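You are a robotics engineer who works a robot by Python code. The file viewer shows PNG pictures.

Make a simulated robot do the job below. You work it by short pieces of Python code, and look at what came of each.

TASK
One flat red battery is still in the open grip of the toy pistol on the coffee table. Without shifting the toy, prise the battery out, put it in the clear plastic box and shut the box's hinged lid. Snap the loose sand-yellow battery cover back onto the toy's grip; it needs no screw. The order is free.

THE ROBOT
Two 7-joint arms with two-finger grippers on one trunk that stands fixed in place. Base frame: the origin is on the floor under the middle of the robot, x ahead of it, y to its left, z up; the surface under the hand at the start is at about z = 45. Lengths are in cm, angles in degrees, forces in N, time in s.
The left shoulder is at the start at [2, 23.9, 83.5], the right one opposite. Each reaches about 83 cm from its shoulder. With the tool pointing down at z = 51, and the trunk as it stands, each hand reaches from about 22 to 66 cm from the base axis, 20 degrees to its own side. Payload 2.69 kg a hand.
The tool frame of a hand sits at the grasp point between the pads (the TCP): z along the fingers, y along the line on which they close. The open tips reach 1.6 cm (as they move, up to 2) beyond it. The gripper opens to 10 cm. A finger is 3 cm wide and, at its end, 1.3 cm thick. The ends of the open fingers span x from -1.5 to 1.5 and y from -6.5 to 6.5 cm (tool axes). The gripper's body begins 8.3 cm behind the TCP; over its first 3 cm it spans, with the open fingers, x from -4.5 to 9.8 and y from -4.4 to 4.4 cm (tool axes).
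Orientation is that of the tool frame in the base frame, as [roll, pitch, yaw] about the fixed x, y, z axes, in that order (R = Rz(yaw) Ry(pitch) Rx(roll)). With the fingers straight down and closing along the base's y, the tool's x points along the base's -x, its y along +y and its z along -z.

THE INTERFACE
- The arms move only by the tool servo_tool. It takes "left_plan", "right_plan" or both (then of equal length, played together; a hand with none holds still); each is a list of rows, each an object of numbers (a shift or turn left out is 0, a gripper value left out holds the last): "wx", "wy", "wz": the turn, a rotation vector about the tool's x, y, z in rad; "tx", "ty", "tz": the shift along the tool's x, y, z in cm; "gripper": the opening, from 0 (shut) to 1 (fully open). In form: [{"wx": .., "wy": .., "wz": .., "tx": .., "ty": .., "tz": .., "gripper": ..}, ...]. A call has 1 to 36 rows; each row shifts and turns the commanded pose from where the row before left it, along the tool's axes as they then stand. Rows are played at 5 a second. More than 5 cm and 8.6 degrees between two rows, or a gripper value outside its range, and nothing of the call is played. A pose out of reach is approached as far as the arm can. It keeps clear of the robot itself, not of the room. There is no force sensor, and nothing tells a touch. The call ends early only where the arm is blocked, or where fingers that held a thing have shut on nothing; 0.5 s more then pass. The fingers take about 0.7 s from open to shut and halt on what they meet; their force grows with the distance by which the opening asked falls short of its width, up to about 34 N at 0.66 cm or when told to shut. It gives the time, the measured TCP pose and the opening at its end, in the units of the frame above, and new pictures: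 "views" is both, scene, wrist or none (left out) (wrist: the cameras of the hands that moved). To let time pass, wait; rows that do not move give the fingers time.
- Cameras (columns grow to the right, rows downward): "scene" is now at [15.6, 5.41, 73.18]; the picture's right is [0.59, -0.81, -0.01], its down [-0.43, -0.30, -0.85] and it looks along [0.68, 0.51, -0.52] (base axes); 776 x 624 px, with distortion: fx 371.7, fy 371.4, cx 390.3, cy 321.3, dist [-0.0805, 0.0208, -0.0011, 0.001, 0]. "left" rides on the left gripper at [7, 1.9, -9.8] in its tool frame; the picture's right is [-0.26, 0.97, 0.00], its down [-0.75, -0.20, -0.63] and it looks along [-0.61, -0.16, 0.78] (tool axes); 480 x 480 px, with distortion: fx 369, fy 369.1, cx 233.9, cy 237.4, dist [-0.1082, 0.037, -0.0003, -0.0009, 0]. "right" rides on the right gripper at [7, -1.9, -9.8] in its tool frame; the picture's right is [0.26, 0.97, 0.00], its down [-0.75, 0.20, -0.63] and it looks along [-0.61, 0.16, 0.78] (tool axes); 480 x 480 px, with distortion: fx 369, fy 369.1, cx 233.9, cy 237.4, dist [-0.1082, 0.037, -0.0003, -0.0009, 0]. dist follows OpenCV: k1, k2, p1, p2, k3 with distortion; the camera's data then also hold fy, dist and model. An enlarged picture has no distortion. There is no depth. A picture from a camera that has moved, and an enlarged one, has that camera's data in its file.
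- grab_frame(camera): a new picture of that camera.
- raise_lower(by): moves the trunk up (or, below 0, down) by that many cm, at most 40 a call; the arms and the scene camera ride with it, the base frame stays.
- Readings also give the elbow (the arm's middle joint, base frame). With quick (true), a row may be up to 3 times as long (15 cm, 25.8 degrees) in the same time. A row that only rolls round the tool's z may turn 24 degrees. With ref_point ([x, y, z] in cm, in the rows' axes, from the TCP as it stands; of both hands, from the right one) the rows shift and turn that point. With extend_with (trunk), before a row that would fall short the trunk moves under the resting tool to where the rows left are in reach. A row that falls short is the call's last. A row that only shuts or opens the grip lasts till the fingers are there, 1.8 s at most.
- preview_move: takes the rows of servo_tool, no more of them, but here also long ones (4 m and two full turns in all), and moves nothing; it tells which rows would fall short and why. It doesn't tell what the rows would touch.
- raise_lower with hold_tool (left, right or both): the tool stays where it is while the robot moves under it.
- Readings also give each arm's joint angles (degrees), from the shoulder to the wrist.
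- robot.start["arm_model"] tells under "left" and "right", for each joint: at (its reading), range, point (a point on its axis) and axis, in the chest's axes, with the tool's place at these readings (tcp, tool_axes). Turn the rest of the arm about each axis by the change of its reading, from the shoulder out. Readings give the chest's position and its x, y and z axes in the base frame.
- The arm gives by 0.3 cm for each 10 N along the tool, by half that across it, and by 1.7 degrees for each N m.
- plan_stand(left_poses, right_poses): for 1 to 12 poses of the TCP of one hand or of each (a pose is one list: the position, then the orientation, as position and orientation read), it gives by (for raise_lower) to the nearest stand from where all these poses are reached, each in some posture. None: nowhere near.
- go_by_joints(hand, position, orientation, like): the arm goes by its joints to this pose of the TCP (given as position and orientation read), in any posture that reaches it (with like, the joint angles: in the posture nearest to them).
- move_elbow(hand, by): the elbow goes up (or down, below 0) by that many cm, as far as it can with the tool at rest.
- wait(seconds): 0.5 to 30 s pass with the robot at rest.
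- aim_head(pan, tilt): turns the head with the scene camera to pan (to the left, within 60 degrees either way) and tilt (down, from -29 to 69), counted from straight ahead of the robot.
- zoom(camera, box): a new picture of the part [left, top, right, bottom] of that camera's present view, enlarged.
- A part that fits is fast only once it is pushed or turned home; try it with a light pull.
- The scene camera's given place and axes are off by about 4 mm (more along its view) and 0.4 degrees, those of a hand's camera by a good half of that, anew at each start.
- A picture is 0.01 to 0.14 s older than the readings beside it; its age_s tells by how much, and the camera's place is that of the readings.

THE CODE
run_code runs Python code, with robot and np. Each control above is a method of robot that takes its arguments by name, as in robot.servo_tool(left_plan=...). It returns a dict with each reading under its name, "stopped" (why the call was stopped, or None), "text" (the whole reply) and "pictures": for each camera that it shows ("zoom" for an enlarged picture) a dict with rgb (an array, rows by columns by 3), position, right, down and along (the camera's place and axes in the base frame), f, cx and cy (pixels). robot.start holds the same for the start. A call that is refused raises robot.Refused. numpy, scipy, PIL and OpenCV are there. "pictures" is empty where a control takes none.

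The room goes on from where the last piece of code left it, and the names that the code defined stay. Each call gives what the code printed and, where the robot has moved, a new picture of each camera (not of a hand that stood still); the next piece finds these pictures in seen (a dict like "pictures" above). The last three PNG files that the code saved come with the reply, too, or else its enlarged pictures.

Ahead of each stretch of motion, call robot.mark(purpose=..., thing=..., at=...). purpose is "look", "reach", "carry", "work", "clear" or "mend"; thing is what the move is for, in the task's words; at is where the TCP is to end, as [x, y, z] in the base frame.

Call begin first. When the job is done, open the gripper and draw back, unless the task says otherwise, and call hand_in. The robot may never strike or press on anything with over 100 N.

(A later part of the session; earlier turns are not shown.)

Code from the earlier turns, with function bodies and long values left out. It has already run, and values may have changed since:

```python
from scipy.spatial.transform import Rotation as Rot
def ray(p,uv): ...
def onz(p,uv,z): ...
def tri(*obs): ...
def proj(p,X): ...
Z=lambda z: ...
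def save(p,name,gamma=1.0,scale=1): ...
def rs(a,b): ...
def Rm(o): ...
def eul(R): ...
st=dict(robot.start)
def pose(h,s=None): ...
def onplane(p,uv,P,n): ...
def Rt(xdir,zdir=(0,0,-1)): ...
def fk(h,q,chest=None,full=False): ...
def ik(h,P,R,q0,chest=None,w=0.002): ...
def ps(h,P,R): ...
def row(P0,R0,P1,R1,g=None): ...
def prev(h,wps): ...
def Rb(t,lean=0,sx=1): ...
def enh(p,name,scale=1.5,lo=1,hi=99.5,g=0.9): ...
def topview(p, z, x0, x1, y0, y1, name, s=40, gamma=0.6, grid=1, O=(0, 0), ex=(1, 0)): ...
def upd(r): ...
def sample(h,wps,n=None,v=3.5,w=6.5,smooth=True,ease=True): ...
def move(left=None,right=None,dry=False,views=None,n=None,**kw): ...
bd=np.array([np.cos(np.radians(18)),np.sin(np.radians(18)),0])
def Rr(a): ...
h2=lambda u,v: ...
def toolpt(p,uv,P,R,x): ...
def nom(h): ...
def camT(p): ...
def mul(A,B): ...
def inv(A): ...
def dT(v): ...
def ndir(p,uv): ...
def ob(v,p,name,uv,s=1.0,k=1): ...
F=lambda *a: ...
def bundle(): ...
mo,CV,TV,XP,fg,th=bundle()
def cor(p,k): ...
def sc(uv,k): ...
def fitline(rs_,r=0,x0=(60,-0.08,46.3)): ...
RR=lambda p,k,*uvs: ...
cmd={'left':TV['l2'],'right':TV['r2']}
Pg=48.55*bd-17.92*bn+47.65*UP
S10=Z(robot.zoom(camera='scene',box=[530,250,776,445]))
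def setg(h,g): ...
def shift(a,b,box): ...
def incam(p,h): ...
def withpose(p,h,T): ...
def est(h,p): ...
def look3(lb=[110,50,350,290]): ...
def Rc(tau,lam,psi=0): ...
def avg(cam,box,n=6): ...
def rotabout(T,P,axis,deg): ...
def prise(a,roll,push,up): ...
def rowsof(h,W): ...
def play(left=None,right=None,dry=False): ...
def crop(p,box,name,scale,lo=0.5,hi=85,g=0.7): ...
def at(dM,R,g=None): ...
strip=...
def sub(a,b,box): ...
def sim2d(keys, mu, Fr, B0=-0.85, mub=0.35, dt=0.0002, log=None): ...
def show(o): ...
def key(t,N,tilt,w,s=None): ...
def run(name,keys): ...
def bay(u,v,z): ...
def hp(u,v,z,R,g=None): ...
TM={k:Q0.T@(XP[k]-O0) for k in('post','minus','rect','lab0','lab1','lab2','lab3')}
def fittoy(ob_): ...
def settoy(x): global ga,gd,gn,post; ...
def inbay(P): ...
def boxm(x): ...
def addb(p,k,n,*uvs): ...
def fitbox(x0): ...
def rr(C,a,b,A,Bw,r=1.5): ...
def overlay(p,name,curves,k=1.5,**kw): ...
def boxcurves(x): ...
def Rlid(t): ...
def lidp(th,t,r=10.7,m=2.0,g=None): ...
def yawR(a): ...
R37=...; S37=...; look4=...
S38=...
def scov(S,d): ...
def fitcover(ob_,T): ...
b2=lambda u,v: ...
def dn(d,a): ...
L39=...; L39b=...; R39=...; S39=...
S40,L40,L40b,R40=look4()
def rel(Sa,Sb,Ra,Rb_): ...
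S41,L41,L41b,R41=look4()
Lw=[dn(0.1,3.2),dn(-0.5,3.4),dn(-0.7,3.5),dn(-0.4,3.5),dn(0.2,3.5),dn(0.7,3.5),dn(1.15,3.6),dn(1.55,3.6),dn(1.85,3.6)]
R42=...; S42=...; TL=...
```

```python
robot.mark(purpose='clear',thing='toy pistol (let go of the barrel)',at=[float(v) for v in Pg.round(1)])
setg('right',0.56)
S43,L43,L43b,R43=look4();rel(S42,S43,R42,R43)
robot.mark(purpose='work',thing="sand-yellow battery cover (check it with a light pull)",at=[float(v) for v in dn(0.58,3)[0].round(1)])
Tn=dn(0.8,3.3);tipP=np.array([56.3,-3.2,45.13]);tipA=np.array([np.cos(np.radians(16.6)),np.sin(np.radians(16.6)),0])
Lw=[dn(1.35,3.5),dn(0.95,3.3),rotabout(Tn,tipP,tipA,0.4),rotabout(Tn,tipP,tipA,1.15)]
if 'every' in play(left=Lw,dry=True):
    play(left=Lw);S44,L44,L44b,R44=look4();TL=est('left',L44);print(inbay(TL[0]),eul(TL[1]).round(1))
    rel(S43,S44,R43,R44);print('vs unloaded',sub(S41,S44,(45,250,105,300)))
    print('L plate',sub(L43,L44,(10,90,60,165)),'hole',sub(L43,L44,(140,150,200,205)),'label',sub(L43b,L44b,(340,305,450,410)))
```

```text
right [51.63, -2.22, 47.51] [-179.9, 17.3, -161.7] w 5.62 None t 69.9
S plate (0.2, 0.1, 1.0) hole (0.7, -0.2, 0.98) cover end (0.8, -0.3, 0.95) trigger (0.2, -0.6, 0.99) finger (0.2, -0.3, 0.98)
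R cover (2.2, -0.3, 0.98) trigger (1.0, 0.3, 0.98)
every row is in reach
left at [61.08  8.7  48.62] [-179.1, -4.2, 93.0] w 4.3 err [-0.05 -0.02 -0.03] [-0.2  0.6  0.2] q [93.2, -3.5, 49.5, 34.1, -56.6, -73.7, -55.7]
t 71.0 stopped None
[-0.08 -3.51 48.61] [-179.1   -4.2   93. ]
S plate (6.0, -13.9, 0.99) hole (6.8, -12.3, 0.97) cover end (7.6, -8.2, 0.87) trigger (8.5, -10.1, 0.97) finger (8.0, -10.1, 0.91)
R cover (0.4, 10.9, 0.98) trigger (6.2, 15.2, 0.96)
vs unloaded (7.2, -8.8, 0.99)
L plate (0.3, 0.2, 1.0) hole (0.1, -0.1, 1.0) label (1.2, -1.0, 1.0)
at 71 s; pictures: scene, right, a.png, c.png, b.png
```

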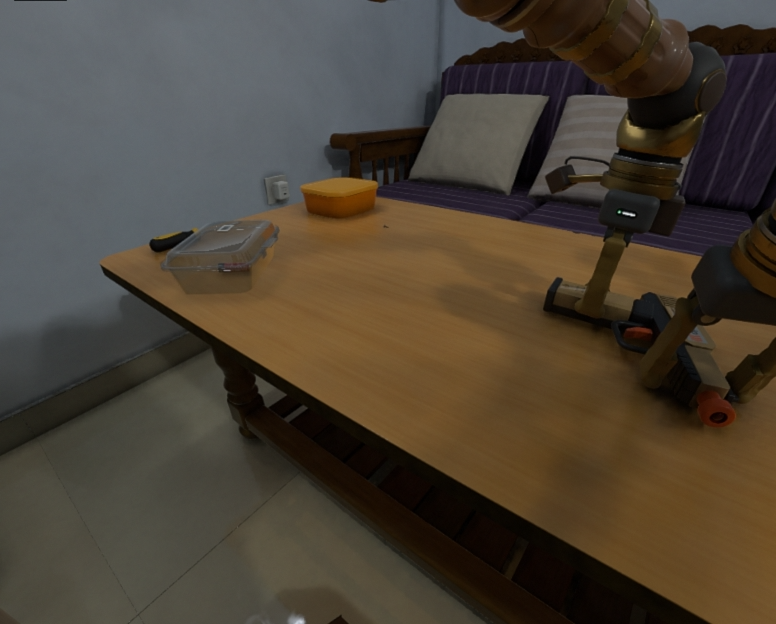

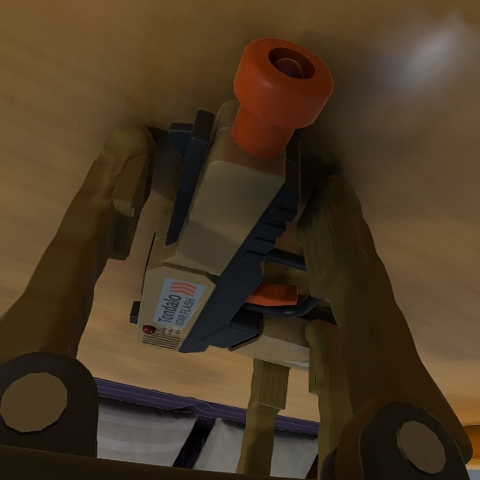

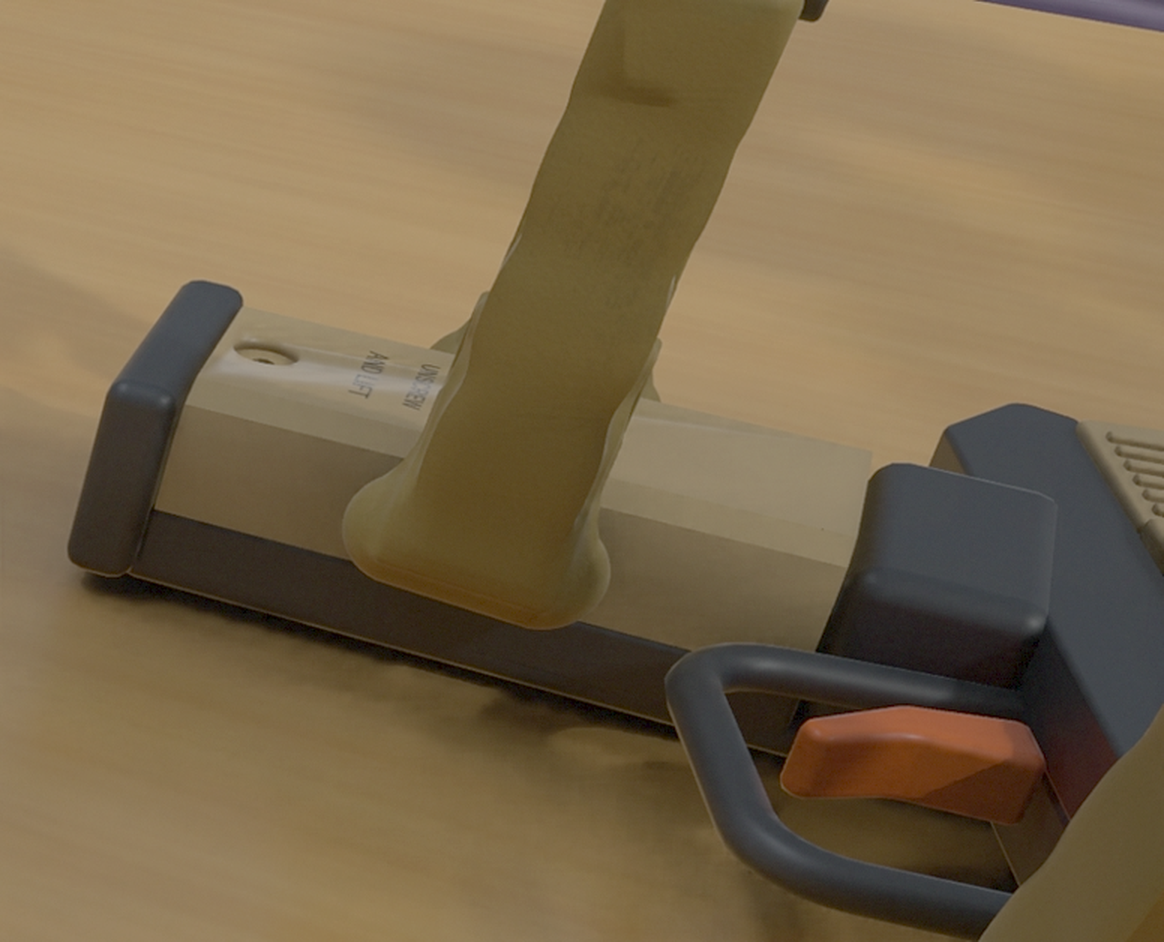

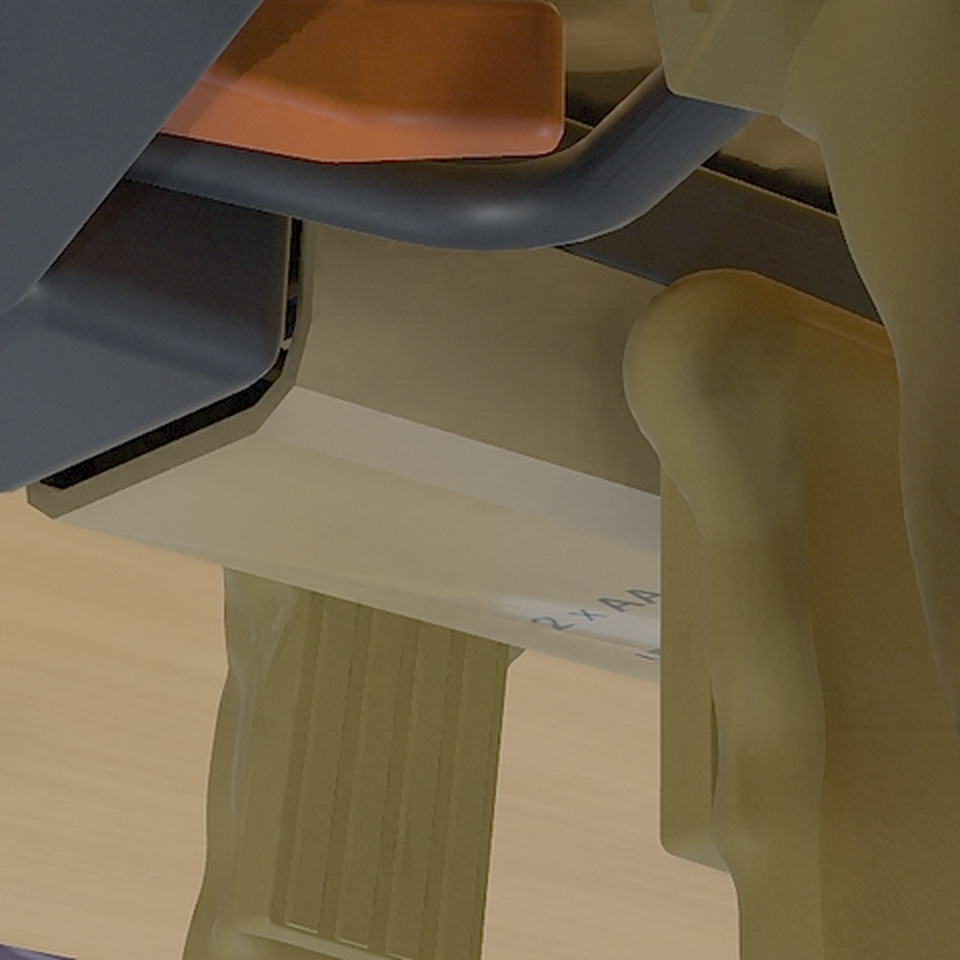

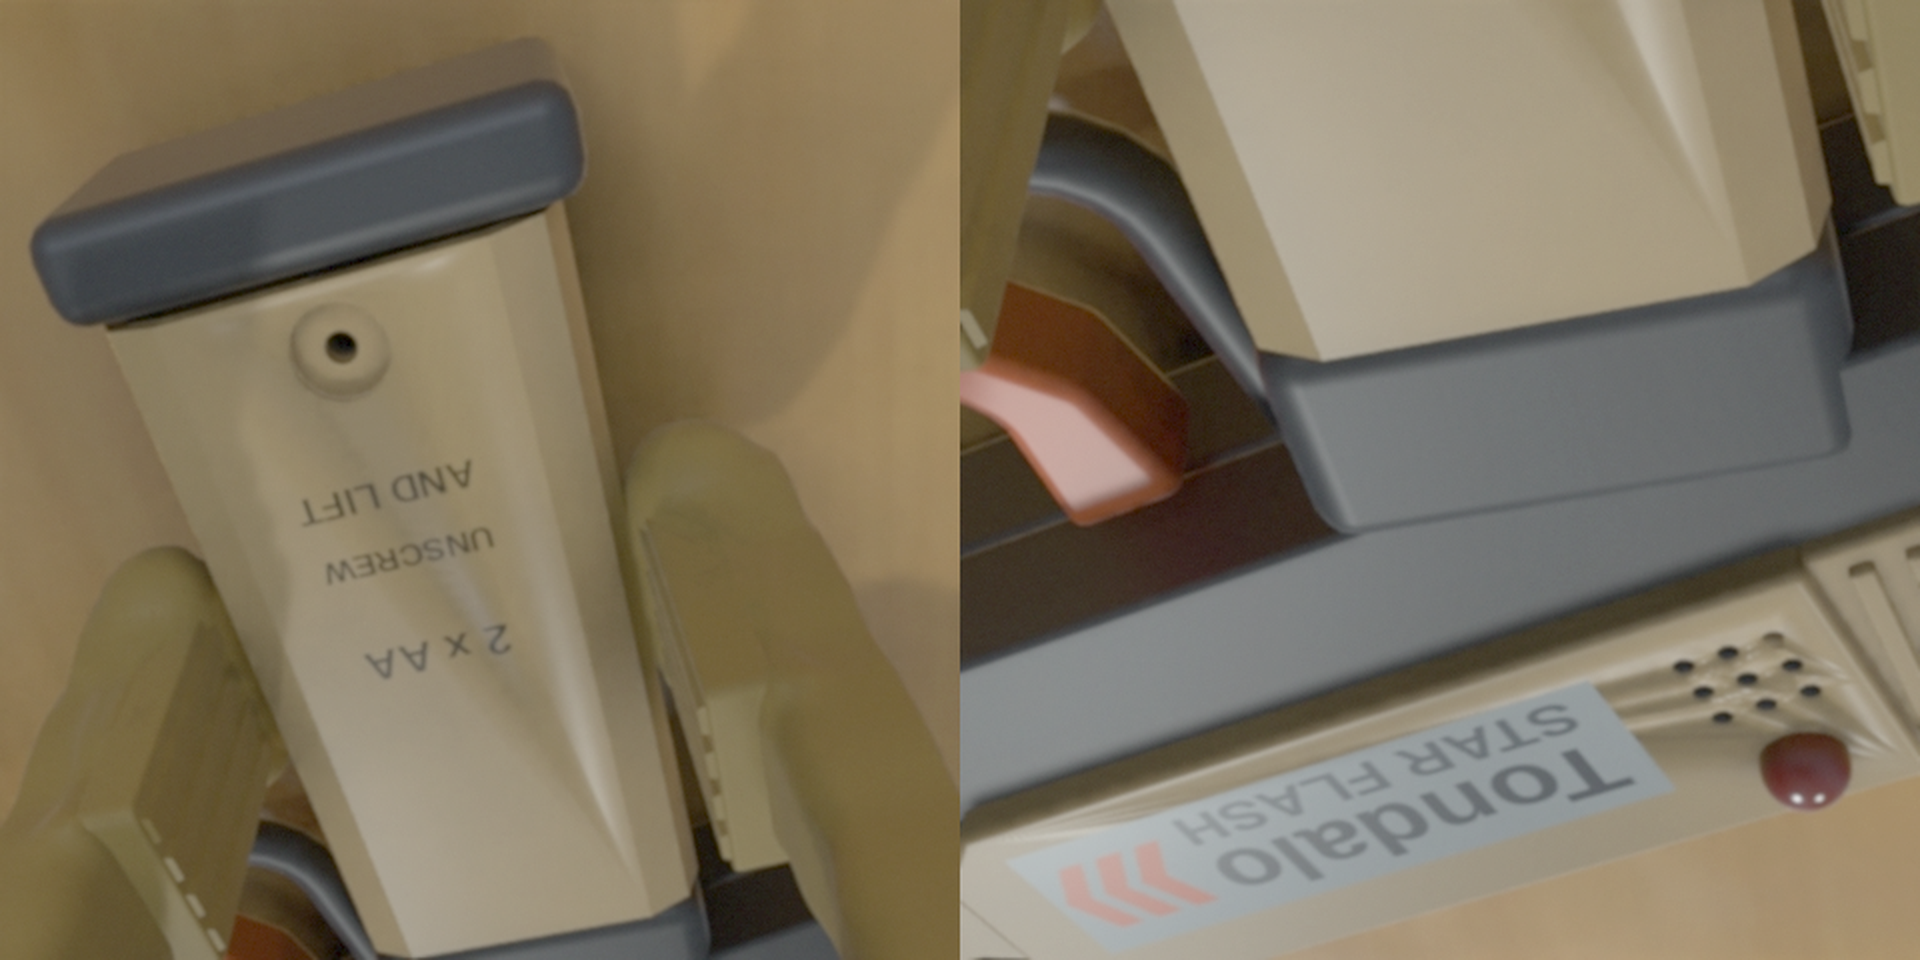

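```python
robot.mark(purpose='work',thing="sand-yellow battery cover (ease the toy back down)",at=[float(v) for v in dn(0.85,3.4)[0].round(1)])
play(left=[rotabout(Tn,tipP,tipA,0.3),dn(0.97,3.35)])
Pl_end=cmd['left'][0]+np.array([-6,7,13.]);Pr_end=cmd['right'][0]+np.array([-6,-8,14.])
robot.mark(purpose='clear',thing='battery cover and toy pistol',at=[float(v) for v in Pl_end.round(1)])
setg('left',0.56)
Pl,Rl=cmd['left'];Pr,Rr0=cmd['right']
Lw=[(Pl+[0,0,3.2],Rl),(Pl_end,Rc(-3,2,3),0.8)];Rw=[(Pr-3.8*Rr0[:,2]+0.5*bd,Rr0),(Pr_end,Rr(10),0.8)]
if 'every' in move(left=Lw,right=Rw,dry=True,v=2.3):
    move(left=Lw,right=Rw,v=2.3)
S45=Z(robot.zoom(camera='scene',box=[530,250,776,445]));S46=Z(robot.zoom(camera='scene',box=[135,195,300,310]))
save(S45,'a.png',0.6,1.5);enh(S46,'b.png')
print('toy shift px',sub(S10,S45,(25,105,85,215)),sub(S10,S45,(515,465,650,560)),S45['f'])
print(st['left_width'],st['right_width'])
```

```text
left at [61.14  8.67 48.43] [-179.7, -3.4, 93.1] w 4.3 err [ 0.03 -0.11  0.15] [0.  0.3 0.2] q [93.7, -2.5, 49.5, 36.2, -56.7, -71.8, -55.0]
t 71.9 stopped None
left [61.0, 8.72, 48.27] [-179.6, -3.4, 93.1] w 5.65 None t 72.5
8 rows: every row is in reach
left at [54.95 15.8  61.29] [176.9, 2.1, 95.6] w 8.04 err [-0.16  0.02  0.01] [-0.1 -0.1 -0.1] q [117.9, 23.3, 52.3, 80.7, -60.7, -67.0, -40.2]
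right at [ 45.69 -10.27  61.43] [-179.9, 10.5, -161.7] w 8.0 err [-0.02 -0.23 -0.22] [ 0.1 -0.5  0.3] q [110.0, 32.0, 73.5, 108.8, 94.5, 73.5, -123.1]
t 75.2 stopped None chest [1.38, -0.03, 77.97]
toy shift px (268.0, 38.3, 0.83) (1.2, 0.3, 0.92) 1057.0
8.04 8.0
at 75 s; pictures: scene, right, left, a.png, b.png
```

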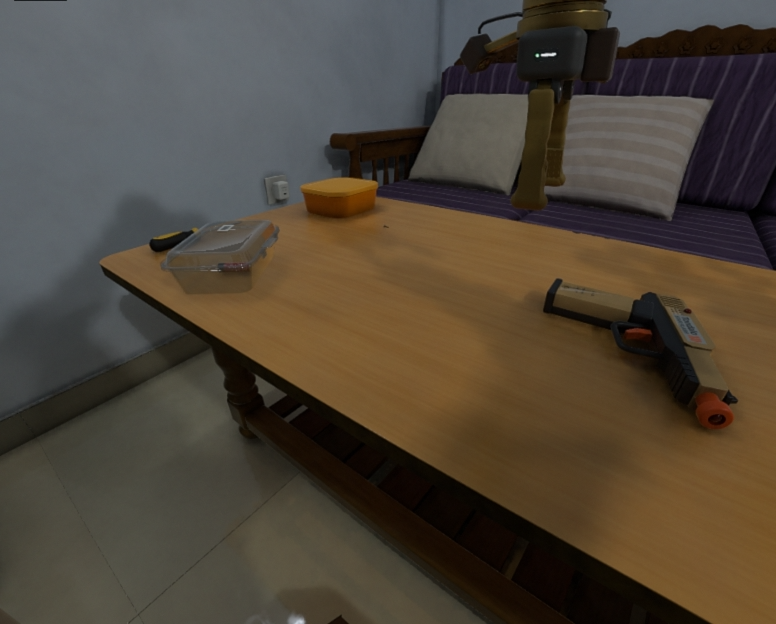

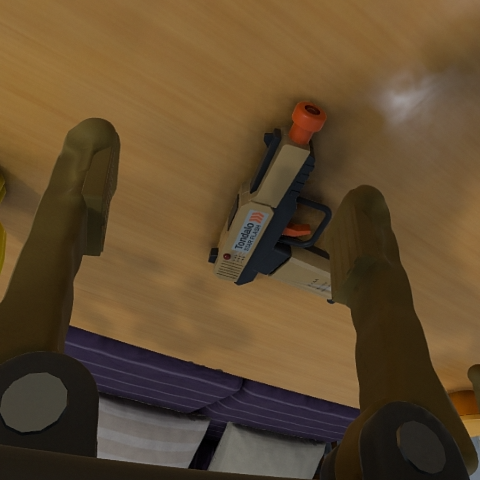

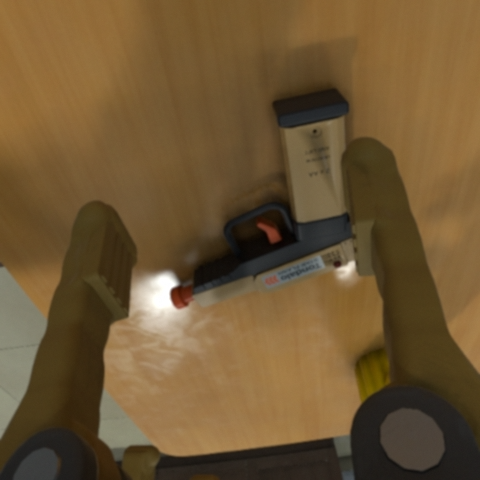

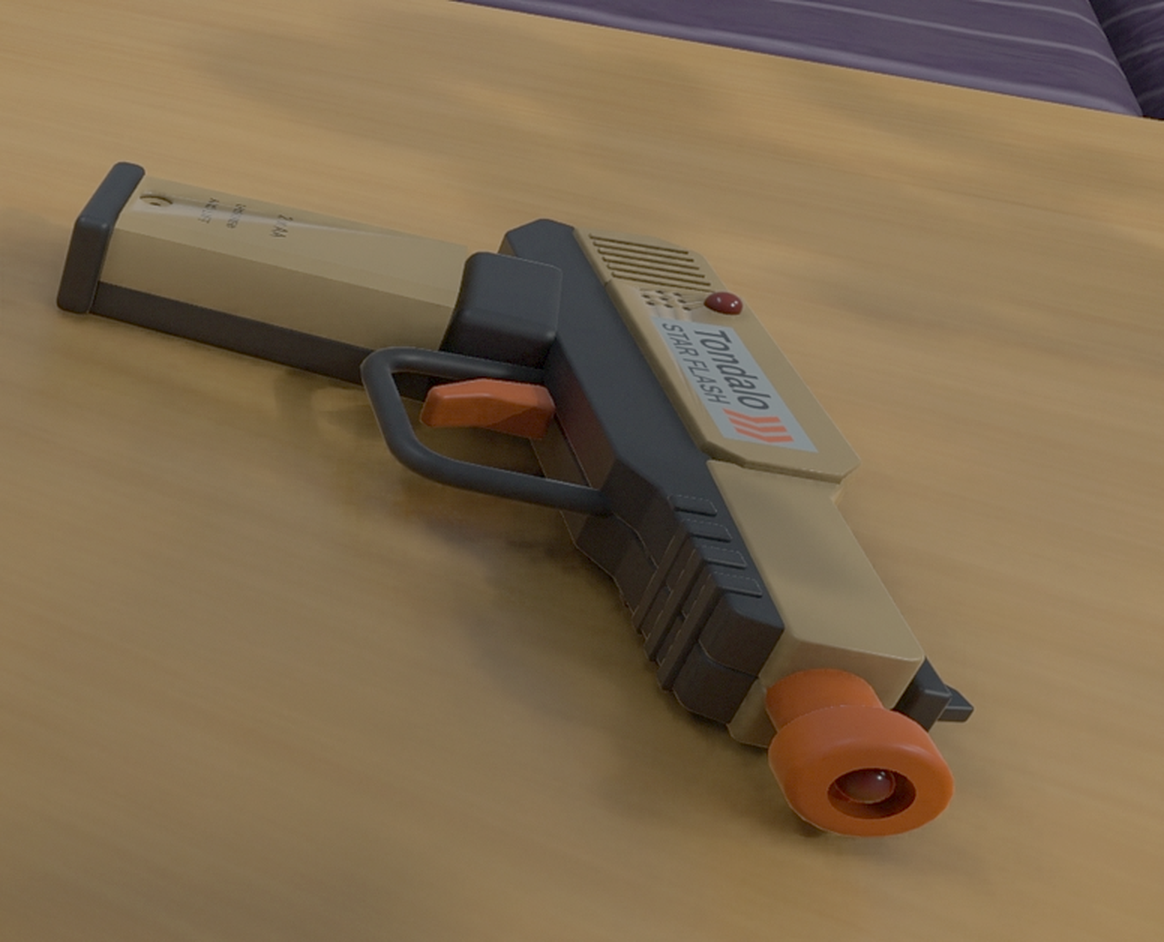

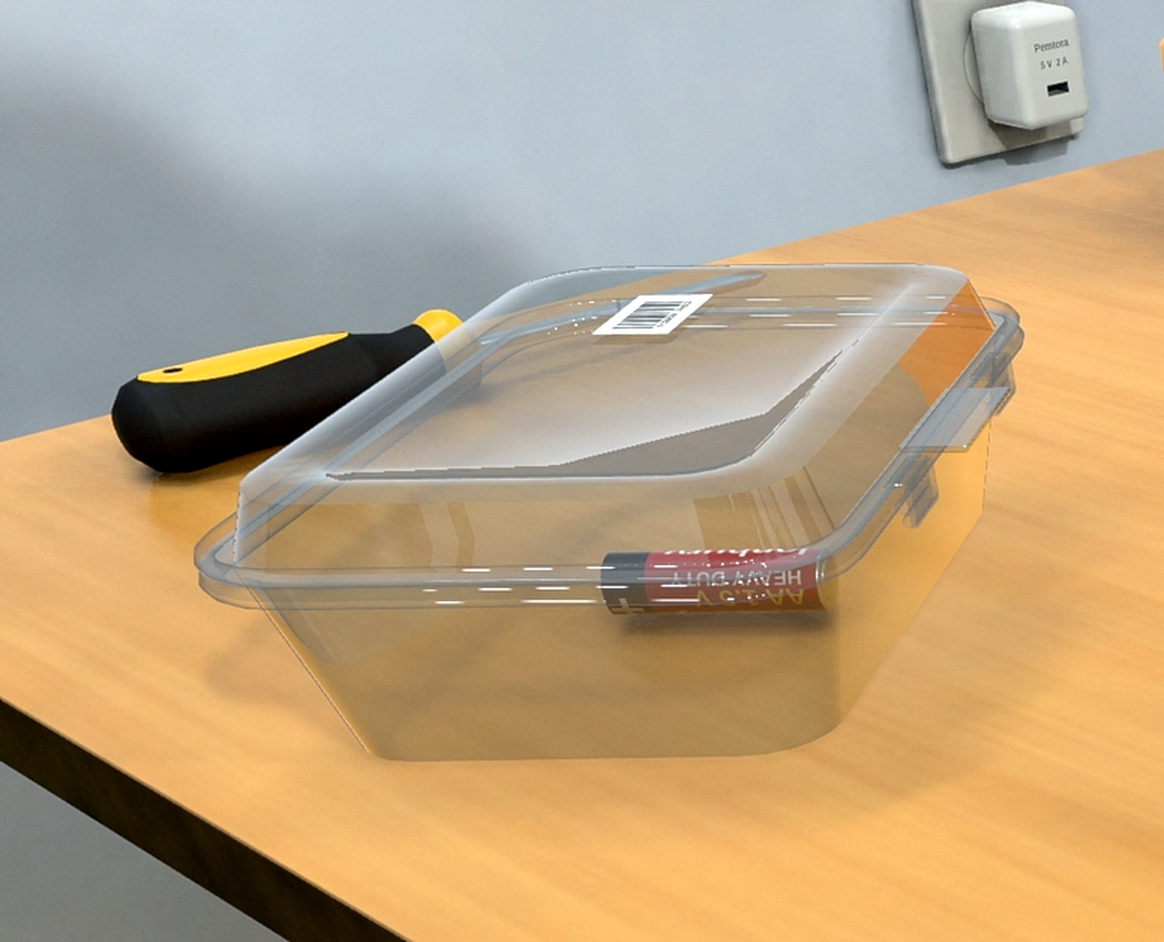

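```python
cS=cor(S45,'scene');cl=cor(seen['left'],'left')
TM['hole']=np.array([0,0.03,47.96])
x=fittoy([(cS,f'lab{i}',sc(uv,1.5)) for i,uv in enumerate([(819,452),(723,438),(732,327),(651,317)])]+[(cl,'hole',(314.5,132))])
Q=Rot.from_euler('z',x[3],degrees=True).as_matrix()
for k in('post','lab0','lab3'):print(k,(x[:3]+Q@TM[k]-XP[k]).round(2))
print('turn',x[3]-4.2)
```

```text
toy [60.86 12.21  0.05  2.55] [-0.5  0.3  0.4  0.4 -0.1  0.5  0.1 -1.2  0.   0. ]
post [ 0.5  -0.39  0.05]
lab0 [ 0.08 -0.26  0.05]
lab3 [ 0.17 -0.4   0.05]
turn -1.645865799002773
at 75 s; pictures: none, as the robot has not moved
```

Request:
hand_in()

```text
Handed in.
```

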